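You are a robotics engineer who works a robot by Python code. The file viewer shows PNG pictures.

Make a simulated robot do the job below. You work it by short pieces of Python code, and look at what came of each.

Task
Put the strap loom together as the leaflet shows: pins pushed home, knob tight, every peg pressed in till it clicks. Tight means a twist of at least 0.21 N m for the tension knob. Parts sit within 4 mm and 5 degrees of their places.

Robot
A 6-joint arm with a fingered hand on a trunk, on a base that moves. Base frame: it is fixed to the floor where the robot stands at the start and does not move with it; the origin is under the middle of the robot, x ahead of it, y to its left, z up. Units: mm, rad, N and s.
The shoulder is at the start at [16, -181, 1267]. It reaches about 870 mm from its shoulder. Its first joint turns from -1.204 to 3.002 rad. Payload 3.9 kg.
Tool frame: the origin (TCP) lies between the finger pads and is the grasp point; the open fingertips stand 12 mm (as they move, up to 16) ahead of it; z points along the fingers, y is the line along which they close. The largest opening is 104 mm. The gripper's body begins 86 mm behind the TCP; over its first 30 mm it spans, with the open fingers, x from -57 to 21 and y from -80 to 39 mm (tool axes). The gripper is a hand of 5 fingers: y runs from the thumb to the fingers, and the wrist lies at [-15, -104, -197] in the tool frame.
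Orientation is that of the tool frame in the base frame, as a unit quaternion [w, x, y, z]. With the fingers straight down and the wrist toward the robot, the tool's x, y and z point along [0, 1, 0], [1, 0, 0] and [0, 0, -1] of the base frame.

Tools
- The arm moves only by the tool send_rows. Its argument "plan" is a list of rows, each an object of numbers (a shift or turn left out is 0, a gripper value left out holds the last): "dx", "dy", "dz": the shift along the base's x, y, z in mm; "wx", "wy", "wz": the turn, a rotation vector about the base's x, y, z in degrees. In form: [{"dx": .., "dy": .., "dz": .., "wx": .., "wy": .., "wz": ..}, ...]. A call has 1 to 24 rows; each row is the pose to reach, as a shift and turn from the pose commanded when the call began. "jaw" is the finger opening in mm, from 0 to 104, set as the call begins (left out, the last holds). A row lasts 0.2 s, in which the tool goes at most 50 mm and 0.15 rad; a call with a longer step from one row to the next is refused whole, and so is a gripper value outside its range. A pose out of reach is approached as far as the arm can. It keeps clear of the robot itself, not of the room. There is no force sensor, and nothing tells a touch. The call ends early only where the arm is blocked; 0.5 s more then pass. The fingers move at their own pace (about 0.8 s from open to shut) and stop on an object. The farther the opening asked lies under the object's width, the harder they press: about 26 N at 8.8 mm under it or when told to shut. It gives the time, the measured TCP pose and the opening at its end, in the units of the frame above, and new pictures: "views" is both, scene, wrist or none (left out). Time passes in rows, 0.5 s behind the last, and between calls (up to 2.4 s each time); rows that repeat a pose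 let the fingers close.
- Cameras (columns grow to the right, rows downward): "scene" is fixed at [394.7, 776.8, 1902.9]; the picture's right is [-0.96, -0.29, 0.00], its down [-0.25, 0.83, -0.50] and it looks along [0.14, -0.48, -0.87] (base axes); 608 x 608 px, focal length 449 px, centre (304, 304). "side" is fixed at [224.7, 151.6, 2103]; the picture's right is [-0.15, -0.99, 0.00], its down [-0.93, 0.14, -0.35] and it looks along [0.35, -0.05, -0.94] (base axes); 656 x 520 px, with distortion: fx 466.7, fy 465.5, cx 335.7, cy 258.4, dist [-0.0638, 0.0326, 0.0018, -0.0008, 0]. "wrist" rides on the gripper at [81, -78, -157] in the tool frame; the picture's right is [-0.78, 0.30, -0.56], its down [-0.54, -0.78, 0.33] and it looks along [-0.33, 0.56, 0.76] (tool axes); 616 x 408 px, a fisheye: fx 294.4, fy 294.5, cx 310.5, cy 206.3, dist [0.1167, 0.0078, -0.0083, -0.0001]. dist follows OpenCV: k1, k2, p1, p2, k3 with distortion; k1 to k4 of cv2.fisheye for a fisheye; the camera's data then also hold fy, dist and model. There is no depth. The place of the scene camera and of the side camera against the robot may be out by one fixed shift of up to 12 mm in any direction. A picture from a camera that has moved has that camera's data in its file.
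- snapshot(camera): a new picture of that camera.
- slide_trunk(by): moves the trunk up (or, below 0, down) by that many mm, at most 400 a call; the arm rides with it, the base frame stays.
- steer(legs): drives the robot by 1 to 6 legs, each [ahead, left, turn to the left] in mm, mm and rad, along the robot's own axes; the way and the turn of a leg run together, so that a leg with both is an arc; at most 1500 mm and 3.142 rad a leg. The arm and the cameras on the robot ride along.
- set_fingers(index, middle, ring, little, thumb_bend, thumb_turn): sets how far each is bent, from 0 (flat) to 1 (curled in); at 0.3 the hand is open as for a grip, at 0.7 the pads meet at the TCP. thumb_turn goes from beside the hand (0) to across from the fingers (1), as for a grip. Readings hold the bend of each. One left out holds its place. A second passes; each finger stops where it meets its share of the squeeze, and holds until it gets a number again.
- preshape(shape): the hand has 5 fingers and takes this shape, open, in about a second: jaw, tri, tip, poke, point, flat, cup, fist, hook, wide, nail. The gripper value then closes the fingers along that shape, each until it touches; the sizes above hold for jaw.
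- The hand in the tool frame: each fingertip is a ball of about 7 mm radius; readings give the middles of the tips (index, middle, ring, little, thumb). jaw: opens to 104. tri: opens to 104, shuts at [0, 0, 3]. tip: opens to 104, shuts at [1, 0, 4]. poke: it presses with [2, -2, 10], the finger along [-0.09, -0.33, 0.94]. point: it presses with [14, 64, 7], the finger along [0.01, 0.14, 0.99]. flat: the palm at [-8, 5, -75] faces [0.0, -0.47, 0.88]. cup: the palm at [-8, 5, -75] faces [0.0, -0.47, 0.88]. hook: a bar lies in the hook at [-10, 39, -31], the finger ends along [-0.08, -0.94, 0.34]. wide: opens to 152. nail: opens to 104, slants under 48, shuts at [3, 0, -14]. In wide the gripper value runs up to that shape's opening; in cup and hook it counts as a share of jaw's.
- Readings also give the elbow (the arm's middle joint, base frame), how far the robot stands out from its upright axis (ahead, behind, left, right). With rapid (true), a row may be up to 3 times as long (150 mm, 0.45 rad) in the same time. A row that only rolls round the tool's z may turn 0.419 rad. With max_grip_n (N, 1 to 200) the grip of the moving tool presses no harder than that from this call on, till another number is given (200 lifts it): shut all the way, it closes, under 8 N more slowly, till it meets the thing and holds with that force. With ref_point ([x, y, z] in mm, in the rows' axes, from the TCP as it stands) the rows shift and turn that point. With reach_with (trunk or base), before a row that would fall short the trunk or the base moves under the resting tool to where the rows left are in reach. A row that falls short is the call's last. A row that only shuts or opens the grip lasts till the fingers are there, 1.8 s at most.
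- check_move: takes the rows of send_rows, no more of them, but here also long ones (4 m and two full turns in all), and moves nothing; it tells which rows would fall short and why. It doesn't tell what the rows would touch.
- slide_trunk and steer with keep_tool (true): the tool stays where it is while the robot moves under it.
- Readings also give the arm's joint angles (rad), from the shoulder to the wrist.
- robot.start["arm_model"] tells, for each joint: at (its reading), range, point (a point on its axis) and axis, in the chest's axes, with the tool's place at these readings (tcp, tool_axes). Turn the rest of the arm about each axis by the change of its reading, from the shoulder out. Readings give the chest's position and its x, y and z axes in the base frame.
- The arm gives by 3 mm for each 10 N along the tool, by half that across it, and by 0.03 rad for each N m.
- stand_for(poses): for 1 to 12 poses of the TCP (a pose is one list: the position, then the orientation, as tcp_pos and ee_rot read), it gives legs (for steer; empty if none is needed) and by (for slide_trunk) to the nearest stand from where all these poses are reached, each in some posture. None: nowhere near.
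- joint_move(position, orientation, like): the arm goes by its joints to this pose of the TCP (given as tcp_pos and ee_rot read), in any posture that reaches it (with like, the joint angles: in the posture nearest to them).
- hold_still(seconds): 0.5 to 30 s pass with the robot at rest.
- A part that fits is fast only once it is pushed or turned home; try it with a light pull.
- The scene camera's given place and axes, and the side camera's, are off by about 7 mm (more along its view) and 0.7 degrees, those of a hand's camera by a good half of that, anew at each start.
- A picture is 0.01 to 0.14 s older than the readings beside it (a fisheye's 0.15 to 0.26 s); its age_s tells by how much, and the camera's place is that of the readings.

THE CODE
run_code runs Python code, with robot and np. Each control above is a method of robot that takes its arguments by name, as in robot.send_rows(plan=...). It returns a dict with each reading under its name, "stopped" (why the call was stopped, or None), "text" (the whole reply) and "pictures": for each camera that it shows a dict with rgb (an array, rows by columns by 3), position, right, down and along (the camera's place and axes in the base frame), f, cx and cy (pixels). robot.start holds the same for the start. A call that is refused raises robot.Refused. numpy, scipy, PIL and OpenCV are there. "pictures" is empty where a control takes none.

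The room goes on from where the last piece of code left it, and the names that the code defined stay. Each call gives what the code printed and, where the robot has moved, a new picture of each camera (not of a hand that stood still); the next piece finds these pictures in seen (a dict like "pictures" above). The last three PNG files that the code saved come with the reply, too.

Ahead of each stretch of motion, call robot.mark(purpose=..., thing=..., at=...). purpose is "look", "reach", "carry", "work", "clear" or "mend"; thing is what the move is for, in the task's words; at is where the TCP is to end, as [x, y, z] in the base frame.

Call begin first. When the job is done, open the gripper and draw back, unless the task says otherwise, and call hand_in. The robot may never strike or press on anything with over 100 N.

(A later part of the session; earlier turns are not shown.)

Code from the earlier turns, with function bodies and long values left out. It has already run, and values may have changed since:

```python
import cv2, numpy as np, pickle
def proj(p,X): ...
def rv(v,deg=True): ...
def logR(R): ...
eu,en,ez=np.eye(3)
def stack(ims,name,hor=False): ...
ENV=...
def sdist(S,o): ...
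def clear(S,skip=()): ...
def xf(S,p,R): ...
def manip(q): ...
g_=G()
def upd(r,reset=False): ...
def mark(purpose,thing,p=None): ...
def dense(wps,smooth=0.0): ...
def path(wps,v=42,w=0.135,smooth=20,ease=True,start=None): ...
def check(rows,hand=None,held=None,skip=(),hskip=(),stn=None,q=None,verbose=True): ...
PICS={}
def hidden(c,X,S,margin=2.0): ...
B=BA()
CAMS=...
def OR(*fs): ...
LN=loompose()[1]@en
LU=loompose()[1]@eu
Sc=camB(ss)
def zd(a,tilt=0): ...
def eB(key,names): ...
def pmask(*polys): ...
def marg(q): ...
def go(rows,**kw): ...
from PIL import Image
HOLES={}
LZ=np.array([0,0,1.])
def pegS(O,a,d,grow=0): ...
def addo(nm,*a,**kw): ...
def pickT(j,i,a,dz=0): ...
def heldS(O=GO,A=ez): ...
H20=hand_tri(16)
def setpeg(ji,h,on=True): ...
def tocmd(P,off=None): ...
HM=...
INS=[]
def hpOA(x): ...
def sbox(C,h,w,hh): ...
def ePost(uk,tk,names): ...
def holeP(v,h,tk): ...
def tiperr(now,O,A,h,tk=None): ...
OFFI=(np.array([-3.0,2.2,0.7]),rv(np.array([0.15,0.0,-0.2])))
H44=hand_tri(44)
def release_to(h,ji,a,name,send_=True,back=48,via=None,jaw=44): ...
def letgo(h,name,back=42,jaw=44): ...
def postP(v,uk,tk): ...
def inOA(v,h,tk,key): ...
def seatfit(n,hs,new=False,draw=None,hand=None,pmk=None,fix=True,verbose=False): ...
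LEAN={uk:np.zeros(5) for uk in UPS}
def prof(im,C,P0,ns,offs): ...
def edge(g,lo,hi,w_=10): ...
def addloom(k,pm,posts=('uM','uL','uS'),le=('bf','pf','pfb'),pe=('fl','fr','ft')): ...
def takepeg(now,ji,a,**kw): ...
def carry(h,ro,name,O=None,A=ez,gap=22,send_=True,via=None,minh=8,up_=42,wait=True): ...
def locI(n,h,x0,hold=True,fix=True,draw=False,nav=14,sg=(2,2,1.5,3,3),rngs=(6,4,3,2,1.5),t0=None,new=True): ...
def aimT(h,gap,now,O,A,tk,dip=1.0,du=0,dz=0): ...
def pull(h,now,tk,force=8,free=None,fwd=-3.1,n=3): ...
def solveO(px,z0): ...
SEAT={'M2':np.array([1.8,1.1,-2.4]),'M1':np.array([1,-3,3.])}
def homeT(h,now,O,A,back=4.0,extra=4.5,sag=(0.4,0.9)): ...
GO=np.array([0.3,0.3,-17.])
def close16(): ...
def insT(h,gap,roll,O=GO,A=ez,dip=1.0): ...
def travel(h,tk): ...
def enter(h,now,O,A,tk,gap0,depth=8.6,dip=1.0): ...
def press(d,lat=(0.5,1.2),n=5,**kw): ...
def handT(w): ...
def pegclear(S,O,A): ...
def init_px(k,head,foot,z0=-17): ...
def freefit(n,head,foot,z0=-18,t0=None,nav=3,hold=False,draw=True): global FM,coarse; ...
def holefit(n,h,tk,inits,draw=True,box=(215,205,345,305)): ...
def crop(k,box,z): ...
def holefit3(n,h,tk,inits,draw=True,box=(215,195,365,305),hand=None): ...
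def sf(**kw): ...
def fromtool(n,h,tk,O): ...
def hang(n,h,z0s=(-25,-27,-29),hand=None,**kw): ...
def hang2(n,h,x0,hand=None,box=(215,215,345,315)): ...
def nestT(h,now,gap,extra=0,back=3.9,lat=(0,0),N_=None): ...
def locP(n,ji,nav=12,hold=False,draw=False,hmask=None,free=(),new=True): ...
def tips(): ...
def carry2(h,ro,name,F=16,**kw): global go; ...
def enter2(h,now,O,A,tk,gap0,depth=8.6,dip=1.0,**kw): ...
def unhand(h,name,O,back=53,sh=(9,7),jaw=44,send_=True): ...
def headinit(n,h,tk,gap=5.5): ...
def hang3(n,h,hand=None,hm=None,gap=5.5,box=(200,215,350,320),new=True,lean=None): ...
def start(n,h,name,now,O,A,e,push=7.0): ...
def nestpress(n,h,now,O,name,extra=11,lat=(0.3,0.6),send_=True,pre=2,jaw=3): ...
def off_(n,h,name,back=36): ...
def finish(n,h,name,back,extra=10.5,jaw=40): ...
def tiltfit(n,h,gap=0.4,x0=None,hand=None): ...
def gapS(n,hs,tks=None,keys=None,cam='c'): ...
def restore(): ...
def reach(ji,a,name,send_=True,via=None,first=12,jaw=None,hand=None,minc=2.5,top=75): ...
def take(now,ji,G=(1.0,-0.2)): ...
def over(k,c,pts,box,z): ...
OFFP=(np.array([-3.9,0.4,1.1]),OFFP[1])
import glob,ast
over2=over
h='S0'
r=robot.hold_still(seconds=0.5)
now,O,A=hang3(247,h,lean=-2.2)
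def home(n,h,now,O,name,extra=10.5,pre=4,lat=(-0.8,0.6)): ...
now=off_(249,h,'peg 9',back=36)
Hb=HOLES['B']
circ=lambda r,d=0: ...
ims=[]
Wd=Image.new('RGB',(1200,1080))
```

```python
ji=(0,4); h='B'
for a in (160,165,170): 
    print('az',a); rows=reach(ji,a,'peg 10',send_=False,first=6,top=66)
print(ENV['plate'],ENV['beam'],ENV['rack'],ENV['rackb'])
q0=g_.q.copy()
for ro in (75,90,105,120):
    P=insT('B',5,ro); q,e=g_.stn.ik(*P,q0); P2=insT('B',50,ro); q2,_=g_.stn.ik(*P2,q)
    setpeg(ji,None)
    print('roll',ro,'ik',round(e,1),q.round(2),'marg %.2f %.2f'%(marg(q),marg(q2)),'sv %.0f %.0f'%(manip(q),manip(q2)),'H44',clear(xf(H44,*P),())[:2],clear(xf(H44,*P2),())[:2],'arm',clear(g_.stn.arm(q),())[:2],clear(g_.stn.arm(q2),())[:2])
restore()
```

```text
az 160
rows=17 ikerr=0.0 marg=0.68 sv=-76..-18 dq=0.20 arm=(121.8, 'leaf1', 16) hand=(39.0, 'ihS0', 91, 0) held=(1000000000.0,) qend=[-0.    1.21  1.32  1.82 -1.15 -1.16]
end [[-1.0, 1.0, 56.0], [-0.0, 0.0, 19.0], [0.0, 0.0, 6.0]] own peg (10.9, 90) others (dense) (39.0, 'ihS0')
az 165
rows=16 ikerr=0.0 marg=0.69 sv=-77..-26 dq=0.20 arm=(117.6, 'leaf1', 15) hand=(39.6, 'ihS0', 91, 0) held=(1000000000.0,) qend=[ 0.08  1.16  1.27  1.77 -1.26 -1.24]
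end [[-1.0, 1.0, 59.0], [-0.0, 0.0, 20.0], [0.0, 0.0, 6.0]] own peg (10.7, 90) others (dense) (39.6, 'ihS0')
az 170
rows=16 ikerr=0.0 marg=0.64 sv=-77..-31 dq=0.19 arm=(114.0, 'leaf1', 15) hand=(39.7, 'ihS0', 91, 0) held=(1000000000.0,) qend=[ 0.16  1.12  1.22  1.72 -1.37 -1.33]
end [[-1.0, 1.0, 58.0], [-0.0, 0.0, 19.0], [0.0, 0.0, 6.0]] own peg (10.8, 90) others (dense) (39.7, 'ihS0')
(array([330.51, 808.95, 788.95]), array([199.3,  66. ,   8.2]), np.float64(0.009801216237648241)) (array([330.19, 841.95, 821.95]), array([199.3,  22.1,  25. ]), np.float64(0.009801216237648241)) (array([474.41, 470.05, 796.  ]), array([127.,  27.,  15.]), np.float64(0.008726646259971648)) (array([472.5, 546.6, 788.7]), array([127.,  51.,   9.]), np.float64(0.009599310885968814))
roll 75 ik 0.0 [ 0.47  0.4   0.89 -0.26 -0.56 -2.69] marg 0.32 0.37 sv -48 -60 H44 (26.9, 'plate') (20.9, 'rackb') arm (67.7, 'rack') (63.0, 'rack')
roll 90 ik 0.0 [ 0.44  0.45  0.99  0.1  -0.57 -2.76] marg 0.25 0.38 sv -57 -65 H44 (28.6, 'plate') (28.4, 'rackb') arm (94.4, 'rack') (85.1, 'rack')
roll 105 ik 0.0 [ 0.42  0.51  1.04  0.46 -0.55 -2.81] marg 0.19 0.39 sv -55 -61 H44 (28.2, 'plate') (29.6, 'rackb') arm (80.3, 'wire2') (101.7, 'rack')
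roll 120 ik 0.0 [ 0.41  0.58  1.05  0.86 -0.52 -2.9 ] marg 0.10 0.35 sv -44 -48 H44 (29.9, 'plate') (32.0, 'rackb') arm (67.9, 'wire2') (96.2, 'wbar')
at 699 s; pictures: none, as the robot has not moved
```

```python
i=np.argmin(np.linalg.norm(H44[:,:3]-[81,-78,-157],axis=1)); print(i,H44[i],H20[np.argmin(np.linalg.norm(H20[:,:3]-[81,-78,-157],axis=1))])
print(H44[np.abs(H44[:,2])>100].round(0).tolist())
HS=heldS(GO,ez)
def wiredist(S,p,R):
    X=xf(S,p,R); return min(sdist(ENV[w],X).min() if sdist.__code__.co_varnames[0] not in('S','P') else sdist(X,ENV[w]).min() for w in('wire1','wire2'))
def planB(start,q,ro,via_u,via_n,via_z,frac,up=46,gap=20,verbose=True):
    p,R=start; Pe=tocmd(insT('B',gap,ro),OFFI); Pp=tocmd(insT('B',gap+30,ro),OFFI)
    Rm=rv(logR(Pp[1]@R.T)*frac,False)@R
    wp=[(p+ez*up,R),(np.array([via_u,via_n,via_z],float),Rm),Pp,Pe]
    rows=[(p+ez*5,R),(p+ez*20,R)]+path(wp,smooth=22,w=0.145,v=40,start=(p+ez*20,R),ease=False)
    tr=[(p_+OFFP[0],R_) for p_,R_ in rows]; c=check(tr,H20,q=q,verbose=verbose); dn=dense(tr,0); PR=list(zip(dn[0][::3],dn[1].as_matrix()[::3]))
    a=min(clear(xf(H20,p_,R_),())[:2] for p_,R_ in PR); b=min(clear(xf(HS,p_,R_),())[:2] for p_,R_ in PR[8:-6])
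    w=(min(wiredist(H20,*x) for x in PR),min(wiredist(HS,*x) for x in PR))
    if verbose: print('  hand',a,'held',b,'wires',np.round(w,1))
    return rows,c,a,b,w
setpeg(ji,None)
for az in (165,170):
    P0=tocmd(pickT(*ji,az,0),OFFP); q,_=g_.stn.ik(P0[0]+OFFP[0],P0[1],np.array([0.08,1.16,1.27,1.77,-1.26,-1.24]))
    for ro in (90,100):
        for via in ((500,570,935,0.35),(490,600,925,0.5),(480,600,930,0.6)):
            print(az,ro,via); planB(P0,q,ro,*via)
restore()
```

```text
18 [  88.  -85. -168.   24.] [  88.  -85. -168.   24.]
[[-15.0, -104.0, -197.0, 34.0], [-15.0, -88.0, -177.0, 34.0], [-15.0, -73.0, -157.0, 34.0], [-15.0, -57.0, -137.0, 34.0], [-15.0, -50.0, -128.0, 26.0], [-15.0, -35.0, -113.0, 26.0], [-2.0, -28.0, -106.0, 20.0], [-17.0, -28.0, -106.0, 20.0], [-35.0, -28.0, -106.0, 20.0], [88.0, -85.0, -168.0, 24.0], [60.0, -80.0, -160.0, 18.0], [35.0, -75.0, -152.0, 18.0]]
Traceback (most recent call last):
  File "code460", line 18, in <module>
    P0=tocmd(pickT(*ji,az,0),OFFP); q,_=g_.stn.ik(P0[0]+OFFP[0],P0[1],np.array([0.08,1.16,1.27,1.77,-1.26,-1.24]))
             ~~~~~^^^^^^^^^^
  File "code319", line 3, in pickT
    def pickT(j,i,a,dz=0): R=zd(a); return pegO(B.v,j,i)-R@GO+ez*dz,R
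                             ~~^^^
  File "code200", line 8, in zd
    def zd(a,tilt=0): return rod(np.cross(az(a),ez),np.radians(tilt))@frame(y=az(a),z=-ez)
                                          ~~^^^
TypeError: 'int' object is not callable
at 699 s; pictures: none, as the robot has not moved
```

```python
found=False
for f in glob.glob('*.py'):
    s=open(f).read()
    try: t=ast.parse(s)
    except Exception: continue
    for nd in t.body:
        seg=ast.get_source_segment(s,nd)
        if (isinstance(nd,ast.FunctionDef) and nd.name=='az') or seg.startswith('az='): print(f,seg); exec(seg,globals()); found=True
if not found:
    def az(a): return np.array([np.cos(np.radians(a)),np.sin(np.radians(a)),0.])
print(found,zd(140)[:,1].round(3),PICS['w243']['tcp'][1][:,1].round(3))
setpeg(ji,None)
for a_ in (165,170):
    P0=tocmd(pickT(*ji,a_,0),OFFP); q,_=g_.stn.ik(P0[0]+OFFP[0],P0[1],np.array([0.08,1.16,1.27,1.77,-1.26,-1.24]))
    for ro in (90,100):
        for via in ((500,570,935,0.35),(490,600,925,0.5),(480,600,930,0.6)):
            print(a_,ro,via); planB(P0,q,ro,*via)
restore()
```

```text
mot.py def az(a): return np.array([np.cos(np.radians(a)),np.sin(np.radians(a)),0])
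True [-0.77  0.64  0.  ] [-0.77  0.64  0.01]
165 90 (500, 570, 935, 0.35)
rows=19 ikerr=0.0 marg=0.29 sv=-92..-32 dq=0.21 arm=(90.7, 'rack', 18) hand=(32.7, 'rackb', 9, 17) held=(1000000000.0,) qend=[ 0.36  0.46  1.1   0.09 -0.61 -2.71]
  hand (33.1, 'rackb') held (28.6, 'rackb') wires [63.9 36.2]
165 90 (490, 600, 925, 0.5)
rows=19 ikerr=0.0 marg=0.29 sv=-92..-33 dq=0.21 arm=(90.7, 'rack', 18) hand=(33.2, 'rackb', 9, 17) held=(1000000000.0,) qend=[ 0.36  0.46  1.1   0.09 -0.61 -2.71]
  hand (33.6, 'rackb') held (27.5, 'rackb') wires [62.9 31.2]
165 90 (480, 600, 930, 0.6)
rows=19 ikerr=0.0 marg=0.29 sv=-91..-32 dq=0.22 arm=(90.7, 'rack', 18) hand=(34.1, 'rackb', 9, 17) held=(1000000000.0,) qend=[ 0.36  0.46  1.1   0.09 -0.61 -2.71]
  hand (34.2, 'rackb') held (27.8, 'rackb') wires [63.9 31.7]
165 100 (500, 570, 935, 0.35)
rows=18 ikerr=0.0 marg=0.28 sv=-89..-32 dq=0.21 arm=(99.1, 'wire2', 17) hand=(34.2, 'rackb', 9, 16) held=(1000000000.0,) qend=[ 0.35  0.5   1.14  0.32 -0.59 -2.73]
  hand (34.5, 'rackb') held (28.8, 'rackb') wires [63.9 39.8]
165 100 (490, 600, 925, 0.5)
rows=18 ikerr=0.0 marg=0.28 sv=-89..-32 dq=0.21 arm=(99.1, 'wire2', 17) hand=(34.7, 'rackb', 9, 16) held=(1000000000.0,) qend=[ 0.35  0.5   1.14  0.32 -0.59 -2.73]
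  hand (34.8, 'rackb') held (26.2, 'rackb') wires [63.  33.7]
165 100 (480, 600, 930, 0.6)
rows=18 ikerr=0.0 marg=0.28 sv=-89..-32 dq=0.22 arm=(99.1, 'wire2', 17) hand=(35.6, 'rackb', 9, 16) held=(1000000000.0,) qend=[ 0.35  0.5   1.14  0.32 -0.59 -2.73]
  hand (35.6, 'rackb') held (26.5, 'rackb') wires [63.9 34.2]
170 90 (500, 570, 935, 0.35)
rows=18 ikerr=0.0 marg=0.29 sv=-92..-36 dq=0.22 arm=(90.7, 'rack', 17) hand=(33.2, 'rackb', 9, 16) held=(1000000000.0,) qend=[ 0.36  0.46  1.1   0.09 -0.61 -2.71]
  hand (33.5, 'rackb') held (27.4, 'rackb') wires [65.6 38. ]
170 90 (490, 600, 925, 0.5)
rows=18 ikerr=0.0 marg=0.29 sv=-92..-37 dq=0.22 arm=(90.7, 'rack', 17) hand=(33.8, 'rackb', 9, 16) held=(1000000000.0,) qend=[ 0.36  0.46  1.1   0.09 -0.61 -2.71]
  hand (34.0, 'rackb') held (26.2, 'rackb') wires [63.7 32.4]
170 90 (480, 600, 930, 0.6)
rows=18 ikerr=0.0 marg=0.29 sv=-92..-36 dq=0.23 arm=(90.7, 'rack', 17) hand=(34.7, 'rackb', 9, 16) held=(1000000000.0,) qend=[ 0.36  0.46  1.1   0.09 -0.61 -2.71]
  hand (34.7, 'rackb') held (26.6, 'rackb') wires [65.6 32.9]
170 100 (500, 570, 935, 0.35)
rows=18 ikerr=0.0 marg=0.28 sv=-89..-36 dq=0.20 arm=(99.1, 'wire2', 17) hand=(34.2, 'rackb', 9, 16) held=(1000000000.0,) qend=[ 0.35  0.5   1.14  0.32 -0.59 -2.73]
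  hand (34.3, 'rackb') held (28.7, 'rackb') wires [65.6 41.5]
170 100 (490, 600, 925, 0.5)
rows=18 ikerr=0.0 marg=0.28 sv=-89..-36 dq=0.21 arm=(99.1, 'wire2', 17) hand=(34.7, 'rackb', 9, 16) held=(1000000000.0,) qend=[ 0.35  0.5   1.14  0.32 -0.59 -2.73]
  hand (34.8, 'rackb') held (27.5, 'rackb') wires [63.7 35. ]
170 100 (480, 600, 930, 0.6)
rows=18 ikerr=0.0 marg=0.28 sv=-89..-36 dq=0.21 arm=(99.1, 'wire2', 17) hand=(35.5, 'rackb', 9, 16) held=(1000000000.0,) qend=[ 0.35  0.5   1.14  0.32 -0.59 -2.73]
  hand (35.5, 'rackb') held (27.8, 'rackb') wires [65.6 35.4]
at 699 s; pictures: none, as the robot has not moved
```

```python
OFFP=(np.array([-3.8,0.5,1.2]),OFFP[1])
rows=reach(ji,165,'peg 10',first=6,jaw=42,top=66)
c,now,names=locP(250,ji,hold=True,draw=True)
```

```text
rows=16 ikerr=0.0 marg=0.69 sv=-77..-26 dq=0.20 arm=(117.6, 'leaf1', 15) hand=(39.5, 'ihS0', 91, 0) held=(1000000000.0,) qend=[ 0.08  1.16  1.27  1.77 -1.26 -1.24]
end [[-1.0, 1.0, 59.0], [-0.0, 0.0, 20.0], [0.0, 0.0, 6.0]] own peg (10.7, 90) others (dense) (39.5, 'ihS0')
t=702.6 tcp=[576.7 523.6 877.5] err=[-0.2  0.3 -0.3] [0.08 0.23 0.38]deg open=40.3 q=[ 0.06  1.18  1.28  1.79 -1.25 -1.25] stop=None
Traceback (most recent call last):
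  File "code462", line 3, in <module>
    c,now,names=locP(250,ji,hold=True,draw=True)
                ~~~~^^^^^^^^^^^^^^^^^^^^^^^^^^^^
  File "code404", line 8, in locP
    B.solve(['d'+k]+list(free),only=names,rngs=(4,3,2,1.5)); c,now=report(k); O=now[1].T@(pegO(B.v,*ji)-now[0]); A=now[1].T@-ez
    ~~~~~~~^^^^^^^^^^^^^^^^^^^^^^^^^^^^^^^^^^^^^^^^^^^^^^^^
  File "code25", line 91, in <lambda>
    def eL(names): return lambda v,c:pick(loomE(Dv(v)),names,p4(v['loom']))
                                          ~~~~~^^^^^^^
TypeError: <lambda>() takes from 1 to 2 positional arguments but 5 were given
at 703 s; pictures: scene, wrist, side
```

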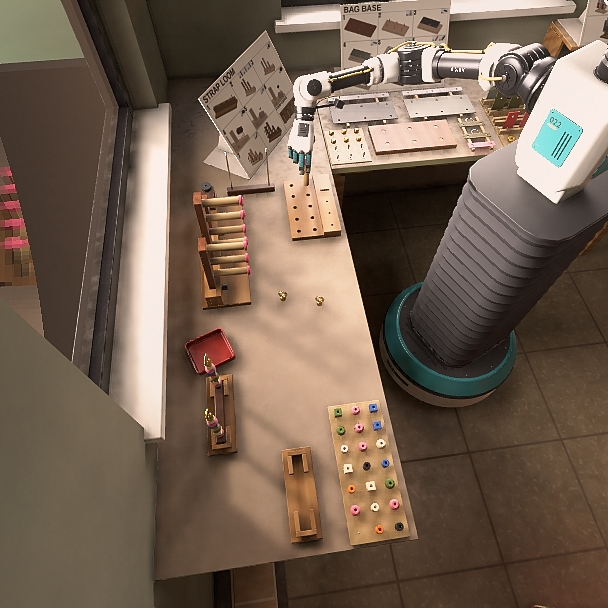

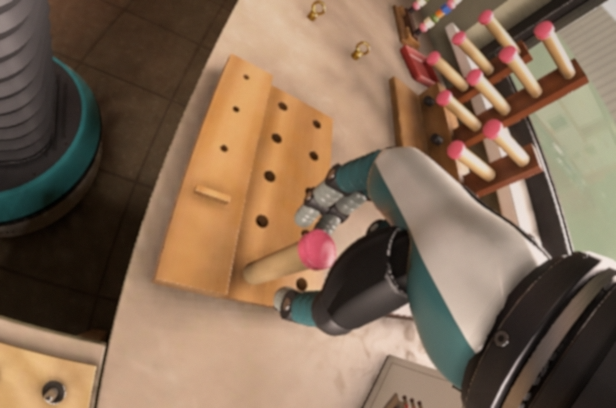

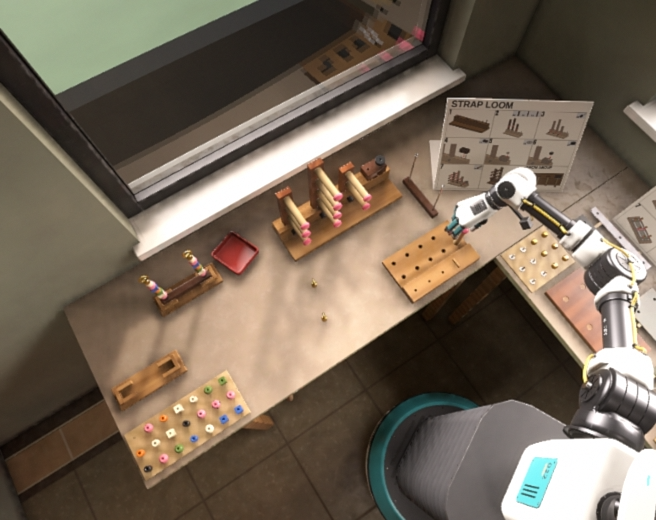

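```python
for f in glob.glob('*.py'):
    s_=open(f).read()
    try: t_=ast.parse(s_)
    except Exception: continue
    for nd in t_.body:
        if isinstance(nd,ast.FunctionDef):
            g__=globals().get(nd.name)
            if not(callable(g__) and getattr(g__,'__name__','')==nd.name):
                print('differs',f,nd.name,type(g__))
                if nd.name=='circ': exec(ast.get_source_segment(s_,nd),globals()); print(ast.get_source_segment(s_,nd))
c,now,names=locP(250,ji,draw=True,new=False)
```

```text
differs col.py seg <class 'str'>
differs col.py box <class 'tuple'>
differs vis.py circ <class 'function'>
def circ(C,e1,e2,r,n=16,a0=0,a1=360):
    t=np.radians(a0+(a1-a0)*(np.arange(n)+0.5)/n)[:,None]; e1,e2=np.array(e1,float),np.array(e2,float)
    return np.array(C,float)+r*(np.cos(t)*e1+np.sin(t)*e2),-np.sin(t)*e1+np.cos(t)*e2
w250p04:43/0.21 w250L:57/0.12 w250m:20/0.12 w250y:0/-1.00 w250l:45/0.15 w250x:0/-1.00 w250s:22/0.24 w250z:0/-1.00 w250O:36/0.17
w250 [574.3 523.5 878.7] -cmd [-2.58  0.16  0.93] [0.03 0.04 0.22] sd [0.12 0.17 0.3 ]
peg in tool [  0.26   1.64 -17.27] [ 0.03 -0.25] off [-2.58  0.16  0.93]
at 703 s; pictures: a.png
```

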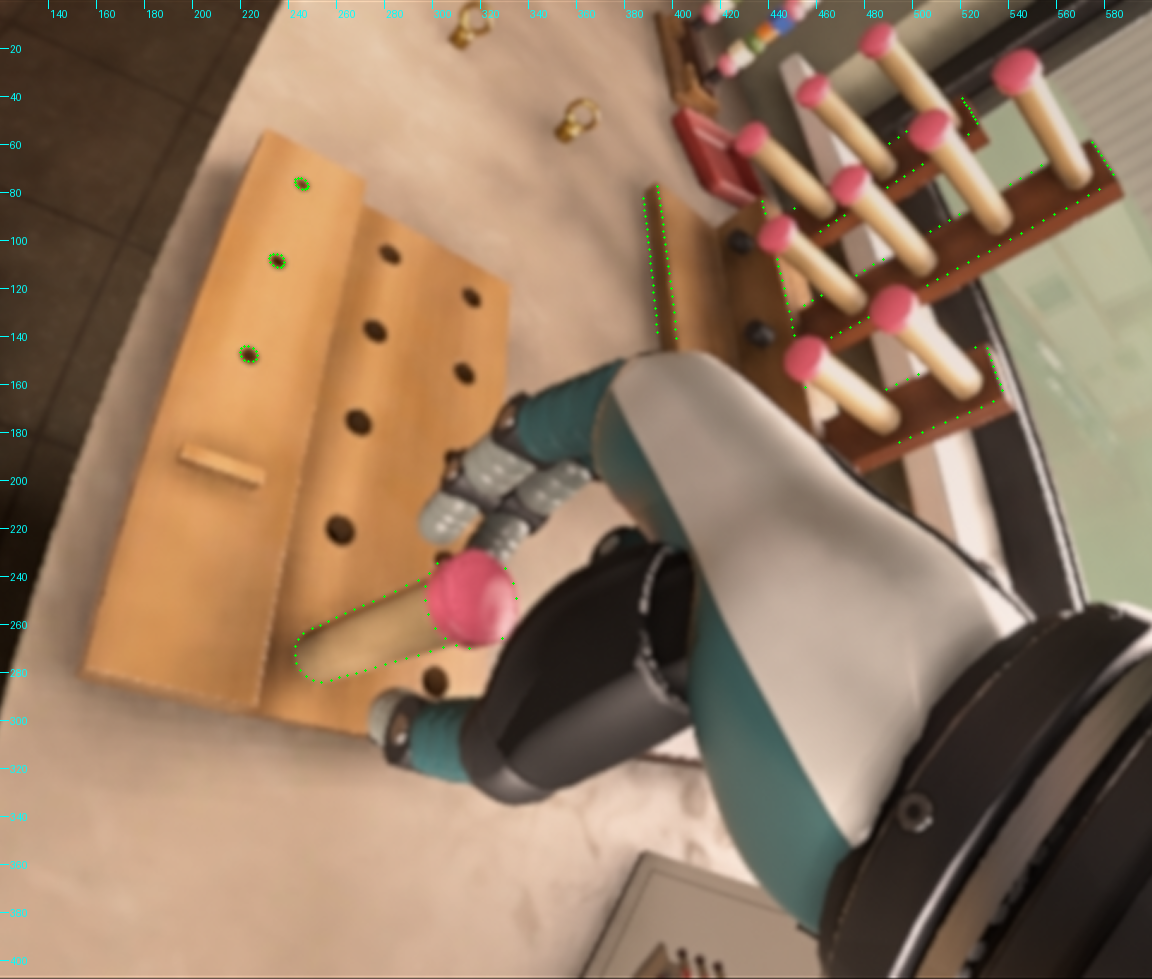

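```python
s_=open('col.py').read()
for nd in ast.parse(s_).body:
    if isinstance(nd,ast.FunctionDef) and nd.name in('seg','box'): exec(ast.get_source_segment(s_,nd),globals())
take(now,ji); h='B'
rows,c,a,b,w=planB(g_.cmd,g_.q,100,500,570,935,0.35,gap=20)
assert c['e']<1 and c['sv'].max()<-20 and a[0]>15 and b[0]>10 and min(w)>25
mark('carry','peg 10',rows[-1][0]); go(rows,max_grip_n=13); tips()
now,O,A,e=locI(251,h,np.r_[0,0,-17.8,0,0],draw=True); tips()
```

```text
[-1.6  1.2  0. ]
t=704.6 tcp=[575.7 525.6 877.1] err=[ 0.4  1.1 -0.7] [0.15 0.09 0.38]deg open=14.7 q=[ 0.07  1.17  1.28  1.78 -1.26 -1.25] stop=None
tips [[8.4, 14.1, 4.3], [-9.6, 12.5, 4.7], [-0.5, -15.2, 2.7]] diff 1.6 open 14.7
rows=18 ikerr=0.0 marg=0.28 sv=-89..-32 dq=0.20 arm=(99.0, 'wire2', 17) hand=(34.3, 'rackb', 9, 16) held=(1000000000.0,) qend=[ 0.34  0.5   1.14  0.31 -0.59 -2.72]
  hand (34.6, 'rackb') held (28.8, 'rackb') wires [63.  39.7]
t=708.8 tcp=[485.2 722.4 859.6] err=[ 0.3  2.1 -3.1] [-0.1   0.22 -0.03]deg open=10.4 q=[ 0.33  0.51  1.15  0.32 -0.58 -2.73] stop=None
tips [[8.4, 14.1, 4.3], [-10.1, 11.0, 2.9], [0.1, -12.5, 3.2]] diff 3.1 open 10.4
hand camera alone: tenon - hole u -0.65 z 0.30  shoulder gap 21.28  axis deg (u,z) [-1.66  2.21]
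w251T:15/0.19 w251U:0/-1.00 w251B:15/0.18 w251H:36/0.27 s251H:34/0.84 c251H:17/0.13
in hand [  3.24   1.22 -17.97  -1.74  -1.87] lean [-4.1  -0.35 -0.09 -0.14 -0.13] off [-2.86  1.35 -1.44] tips [[8.4, 14.1], [-10.1, 11.0], [0.1, -12.5]]
tenon - hole u -0.32 z 0.34  shoulder gap 21.91  axis deg (u,z) [-1.74  2.04]
tips [[8.4, 14.1, 4.3], [-10.1, 11.0, 2.9], [0.1, -12.5, 3.2]] diff 3.1 open 10.4
at 709 s; pictures: scene, wrist, side, a.png
```

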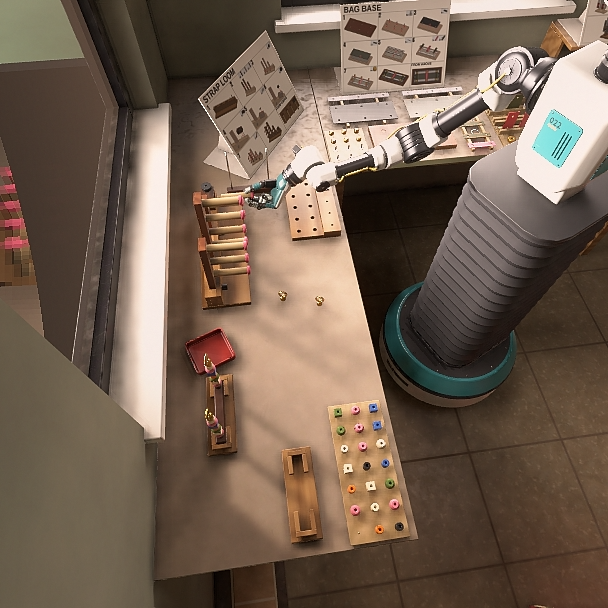

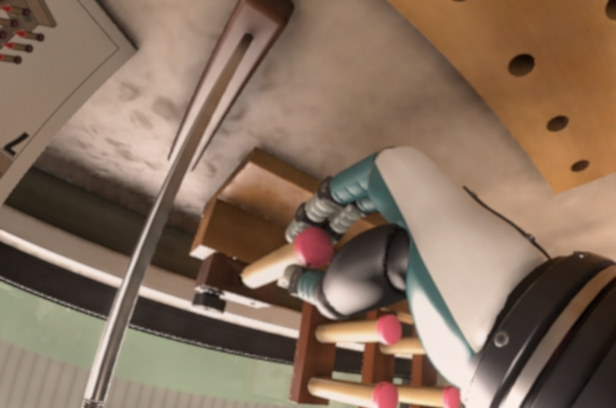

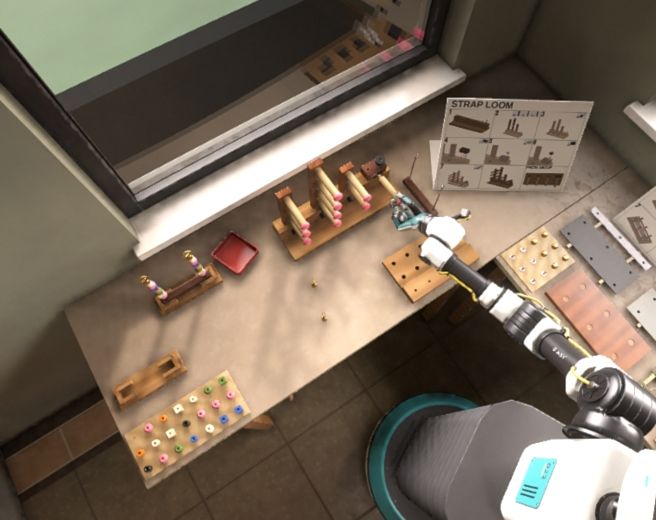

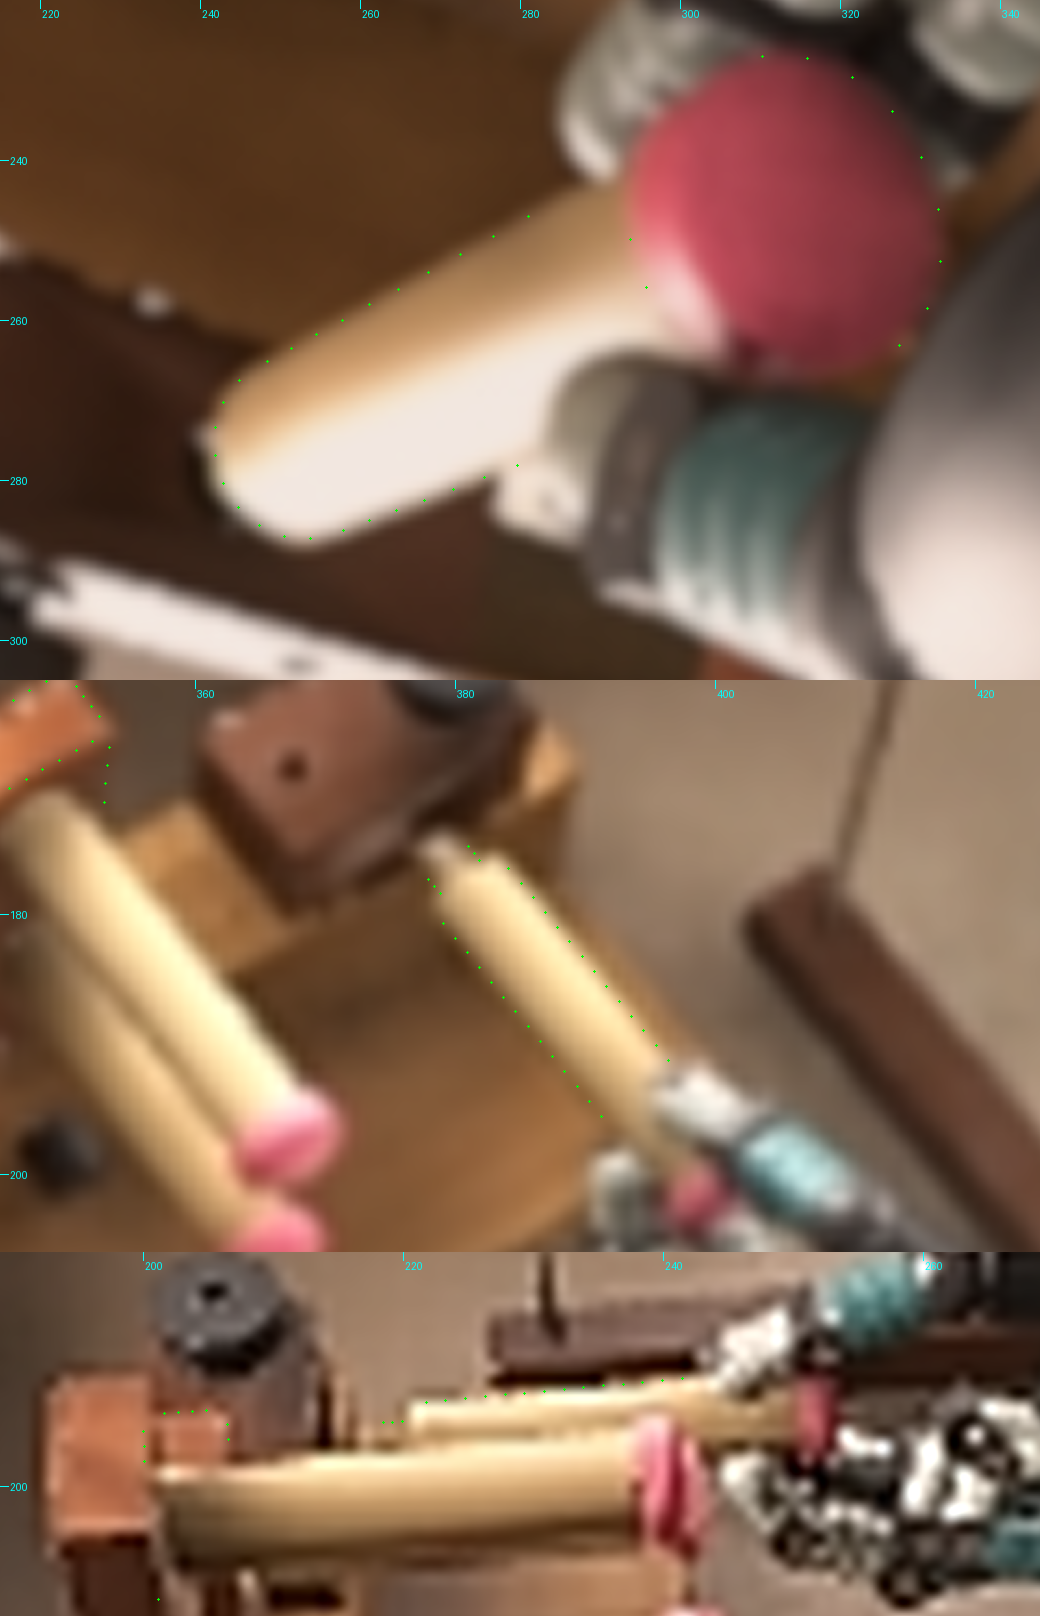

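```python
nm=[o['name'] for o in B.obs if o['name'].startswith('w251')]; print([(o['name'],len(o['r'])) for o in B.obs if o['name'].startswith('w251')], B.sd['dw251'].round(2))
B.draw(nm,(170,130,420,408),4,'a.png')
for adv_ in(0,14,22): print(adv_,round(wiredist(H44,now[0]+LN*adv_,now[1]),1),clear(xf(H44,now[0]+LN*adv_,now[1]),()))
```

```text
[('w251L', 18), ('w251m', 7), ('w251y', 0), ('w251l', 10), ('w251x', 0), ('w251T', 15), ('w251U', 0), ('w251B', 15), ('w251H', 36)] [0.27 0.41 0.36 0.   0.   0.  ]
0 66.7 (32.3, 'plate', 90)
14 53.1 (26.9, 'plate', 45)
22 45.3 (23.8, 'plate', 44)
at 709 s; pictures: a.png
```

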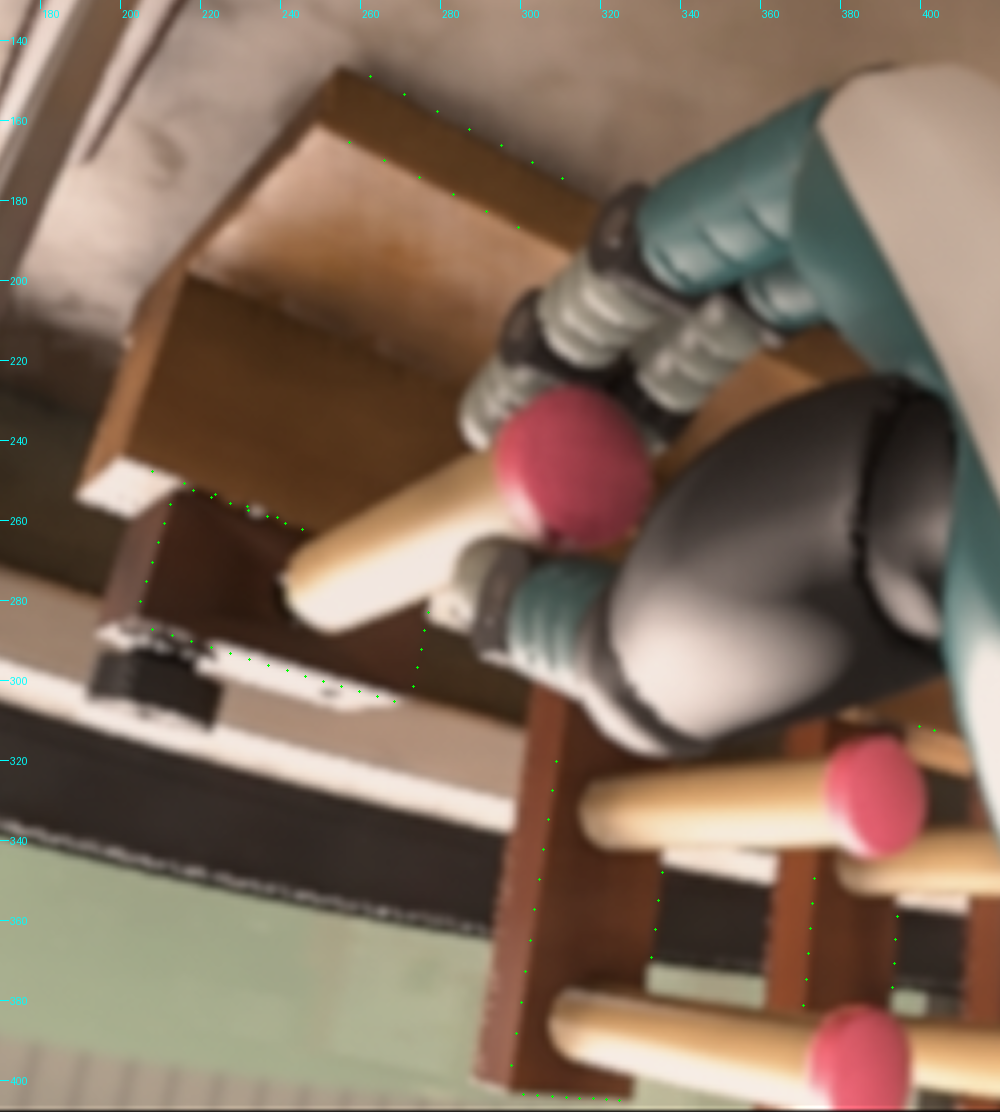

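```python
n=251
mark('work','peg 10',g_.cmd[0]+LN*(e[1]-2))
enter2(h,now,O,A,'t251',e[1]); tips()
now,O,A,e=locI(252,h,B.v['h251'],t0=(-3.4,0,0),draw=True); df=tips()
if np.hypot(e[0],e[2])<1.7 and e[1]<10.9 and abs(df)<9:
    press(6.6+(e[1]-8.9)*0.6,lat=(0.3,0.3),n=3); tips()
    now,O,A,e=locI(253,h,B.v['h252'],t0=(-3.4,0,0),draw=True)
else: print('NOT pushed')
```

```text
move [-2.5 13.3  2.9] [-1.  -0.  -0.9] [15.9 12.3  8.6]
t=710.4 tcp=[481.8 734.4 863.8] err=[-0.5  0.8 -1.8] [ 0.03 -0.04  0.06]deg open=10.4 q=[ 0.41  0.49  1.08  0.29 -0.64 -2.72] stop=None
tips [[8.4, 14.1, 4.3], [-10.1, 11.0, 2.9], [0.1, -12.5, 3.2]] diff 3.1 open 10.4
hand camera alone: tenon - hole u -0.85 z 0.75  shoulder gap 9.52  axis deg (u,z) [ 0.41 -0.24]
w252T:14/0.16 w252U:0/-1.00 w252B:26/0.30 w252H:36/0.22 s252H:33/0.70 c252H:15/0.13
in hand [  2.77   1.58 -18.01  -1.35  -1.76] lean [-3.97 -0.24 -0.08 -0.1  -0.07] off [-3.64  0.18  0.12] tips [[8.4, 14.1], [-9.1, 11.0], [0.1, -12.5]]
tenon - hole u -0.47 z 0.88  shoulder gap 9.84  axis deg (u,z) [ 0.5  -0.26]
tips [[8.4, 14.1, 4.3], [-9.1, 11.0, 2.5], [0.1, -12.5, 3.2]] diff 3.1 open 10.5
t=711.8 tcp=[482.1 739.7 863.8] err=[-0.4 -1.  -2.1] [-0.    0.03  0.13]deg open=11.1 q=[ 0.44  0.48  1.03  0.3  -0.62 -2.75] stop=None
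tips [[8.4, 14.1, 4.3], [-9.1, 11.0, 2.5], [0.8, -13.0, 2.6]] diff 3.1 open 11.1
hand camera alone: tenon - hole u -1.27 z 0.46  shoulder gap 4.58  axis deg (u,z) [-0.22  0.57]
w253T:14/0.25 w253U:0/-1.00 w253B:28/0.31 w253H:36/0.19 s253H:32/0.69 c253H:14/0.12
in hand [  3.67   1.72 -17.81  -2.29  -2.35] lean [-4.2  -0.39 -0.08 -0.14 -0.1 ] off [-3.73 -2.29 -1.43] tips [[8.4, 14.1], [-9.1, 11.0], [0.8, -13.0]]
tenon - hole u -0.90 z 0.64  shoulder gap 4.99  axis deg (u,z) [-0.3   0.45]
at 712 s; pictures: scene, wrist, side, a.png
```

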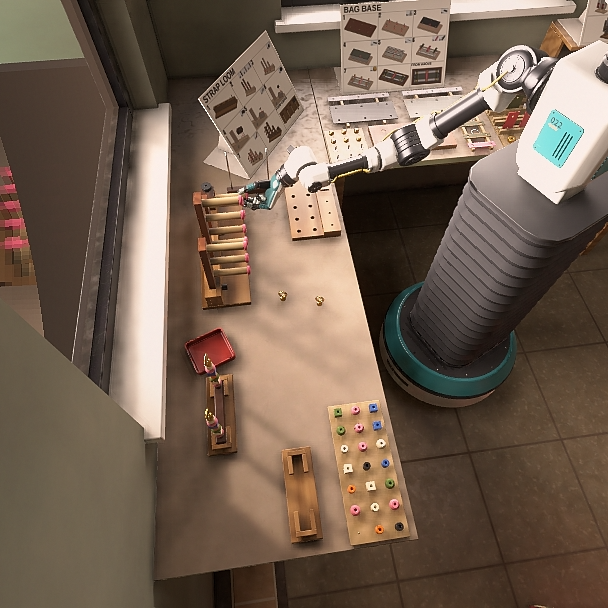

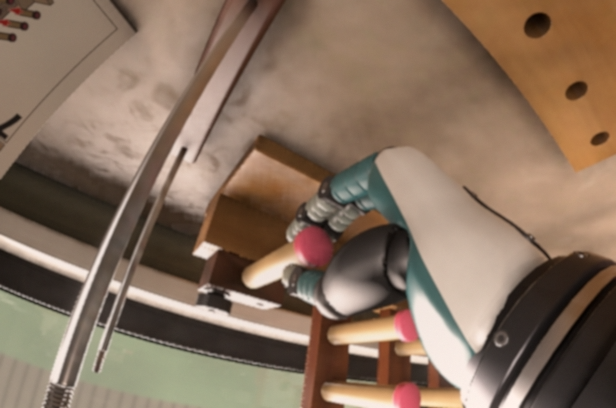

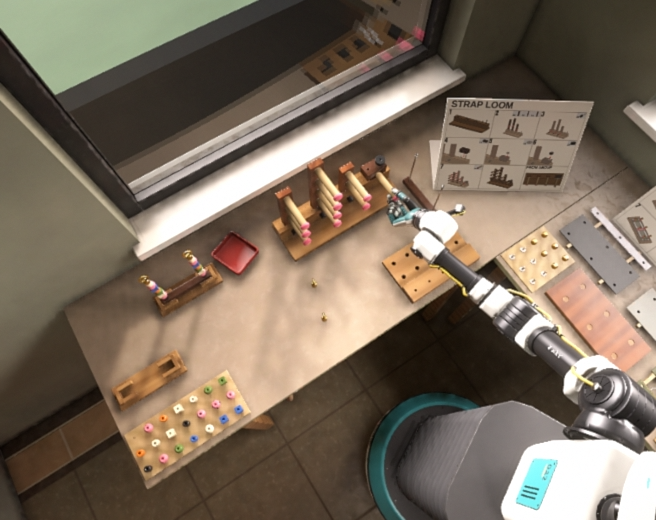

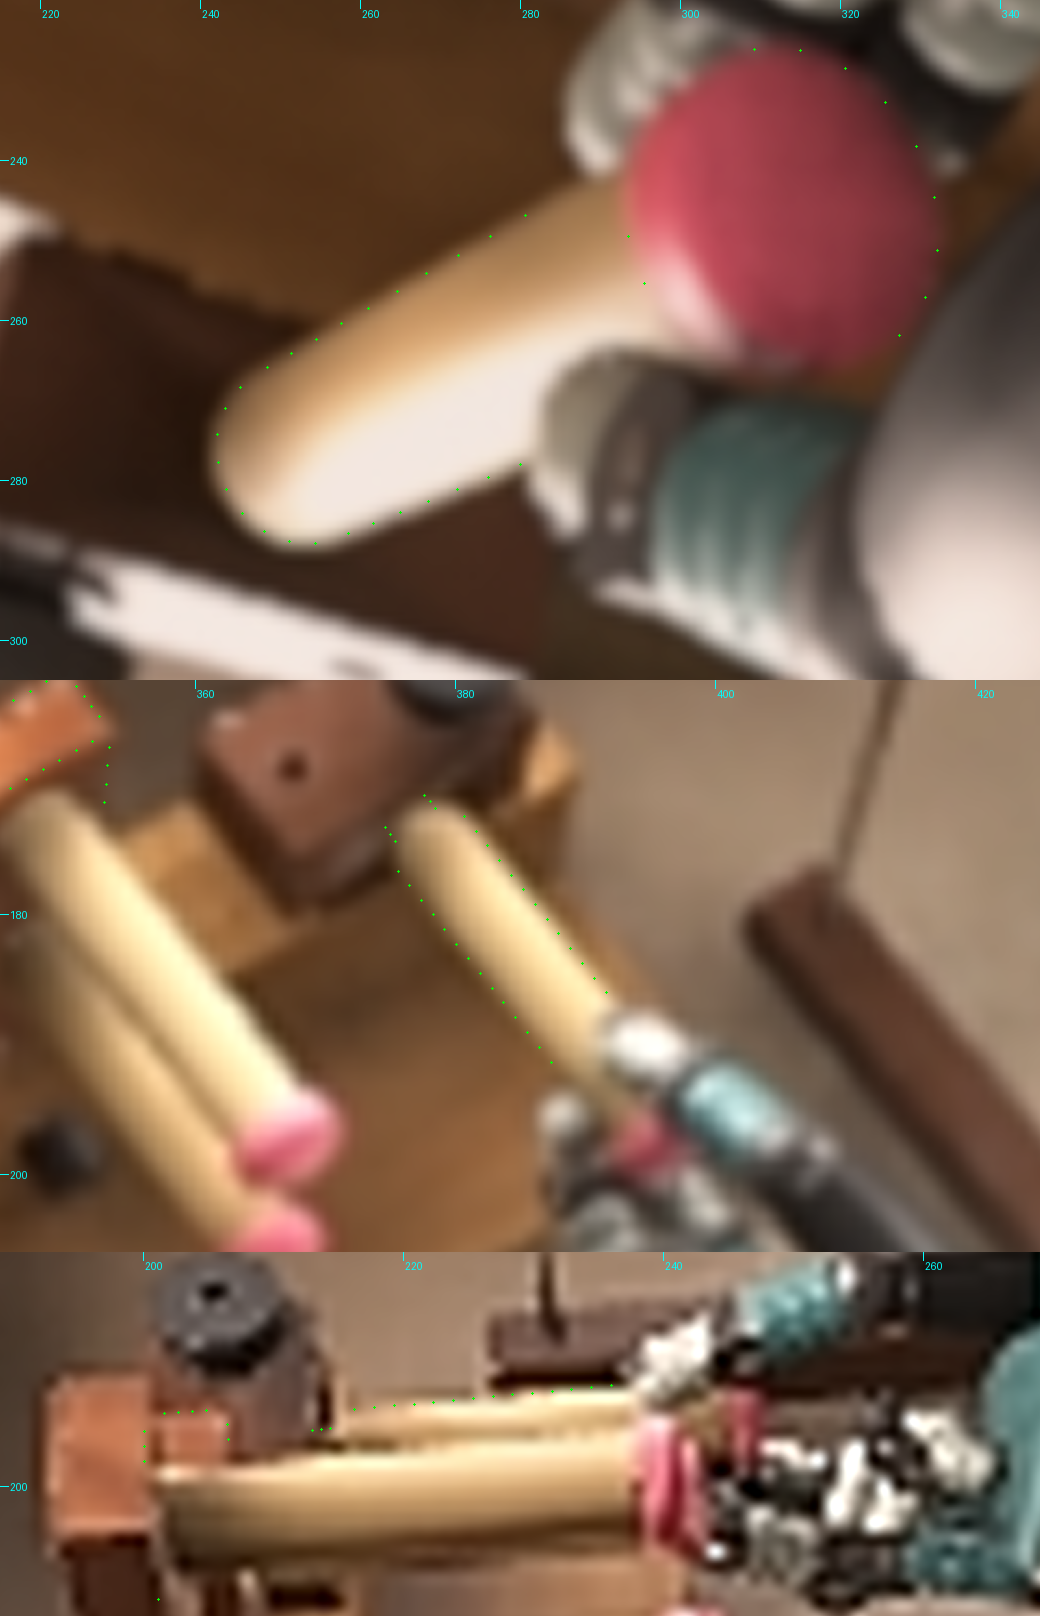

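```python
unhand(h,'peg 10',None,back=43,sh=(1.5,0.5),jaw=40)
r=robot.hold_still(seconds=0.5); upd(r)
HOLES['B']=HOLES['B']+LU*-0.5+LZ*0.4
def hangB(n,x0=None,hand=None,hm=None,gap=5.3):
    hand=H44 if hand is None else hand; hm=HM if hm is None else hm; k='w%d'%n; B.v['tmpk']=np.array([gap,0,0.]); LEAN['uS']=np.array([-3.4,0,0,-0.1,0]); keep={q:SEAT[q].copy() for q in SEAT}
    pm=OR(pmask(hm),lambda v,c,X:hidden(c,X,pegS(*inOA(v,'B',None,'tmpk'),v['pg']),5))
    seatfit(n,['S0'],new=True,hand=hand,pmk=pm); SEAT.update(keep)
    nb=addo(k+'B',CAMS[k],eB('BK',['tf','bf','vfl','vfr']),pm); nm=[o['name'] for o in B.obs if o['name'].startswith(k)]
    B.solve(['d'+k],only=nm,rngs=(2,1.5),verbose=False)
    if x0 is None: x0=headinit(n,'B',None,gap); print('init',x0)
    out=holefit3(n,'B',None,[x0],hand=hand); print('side',gapS(n,['B'],keys={'B':'ih%d'%n},cam='s'))
    stack([B.draw([k+'I',k+'B'],(190,215,350,330),6),B.draw(['s%dI'%n],sbox(Sc,'B',42,30),13)],'a.png'); return out
now,O,A=hangB(254)
nestpress(254,h,now,O,'peg 10',extra=10.2,pre=4,send_=False,lat=(-0.3,0.8));
```

```text
rows=4 ikerr=0.0 marg=0.24 sv=-69..-62 dq=0.10 arm=(84.1, 'wire2', 0) hand=(29.9, 'plate', 44, 0) held=(1000000000.0,) qend=[ 0.27  0.51  1.25  0.26 -0.67 -2.61]
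t=714.5 tcp=[484.4 700.4 863.9] err=[ 0.1  2.7 -1.3] [ 0.07 -0.22  0.24]deg open=40.7 q=[ 0.26  0.52  1.27  0.26 -0.67 -2.61] stop=None
uM lean [-2.88 -0.25 -0.02 -0.09 -0.08]; uL lean [-2.99  0.09  0.01  0.04  0.04]; uS lean [-3.43 -0.02 -0.05 -0.12  0.05]; 
S0 gap, tilt u, z [ 0.32 -1.97  0.32] +- [0.79 0.69 0.33]
init [ 5.3 -1.   0.5]
59.8 [ 6.28 -1.02 -0.17]
in tool: head [ 2.6 -0.6 18. ] at tips [ 3.3 -0.2  3.5] [-2.7 -1.5]
side {'B': 6.82}
contact at 5.6 post back at 5.6 end 22.0 lat [2.3 0.  2. ] [0.5 0.  1.7] 9 rows
at 715 s; pictures: scene, wrist, side, a.png
```

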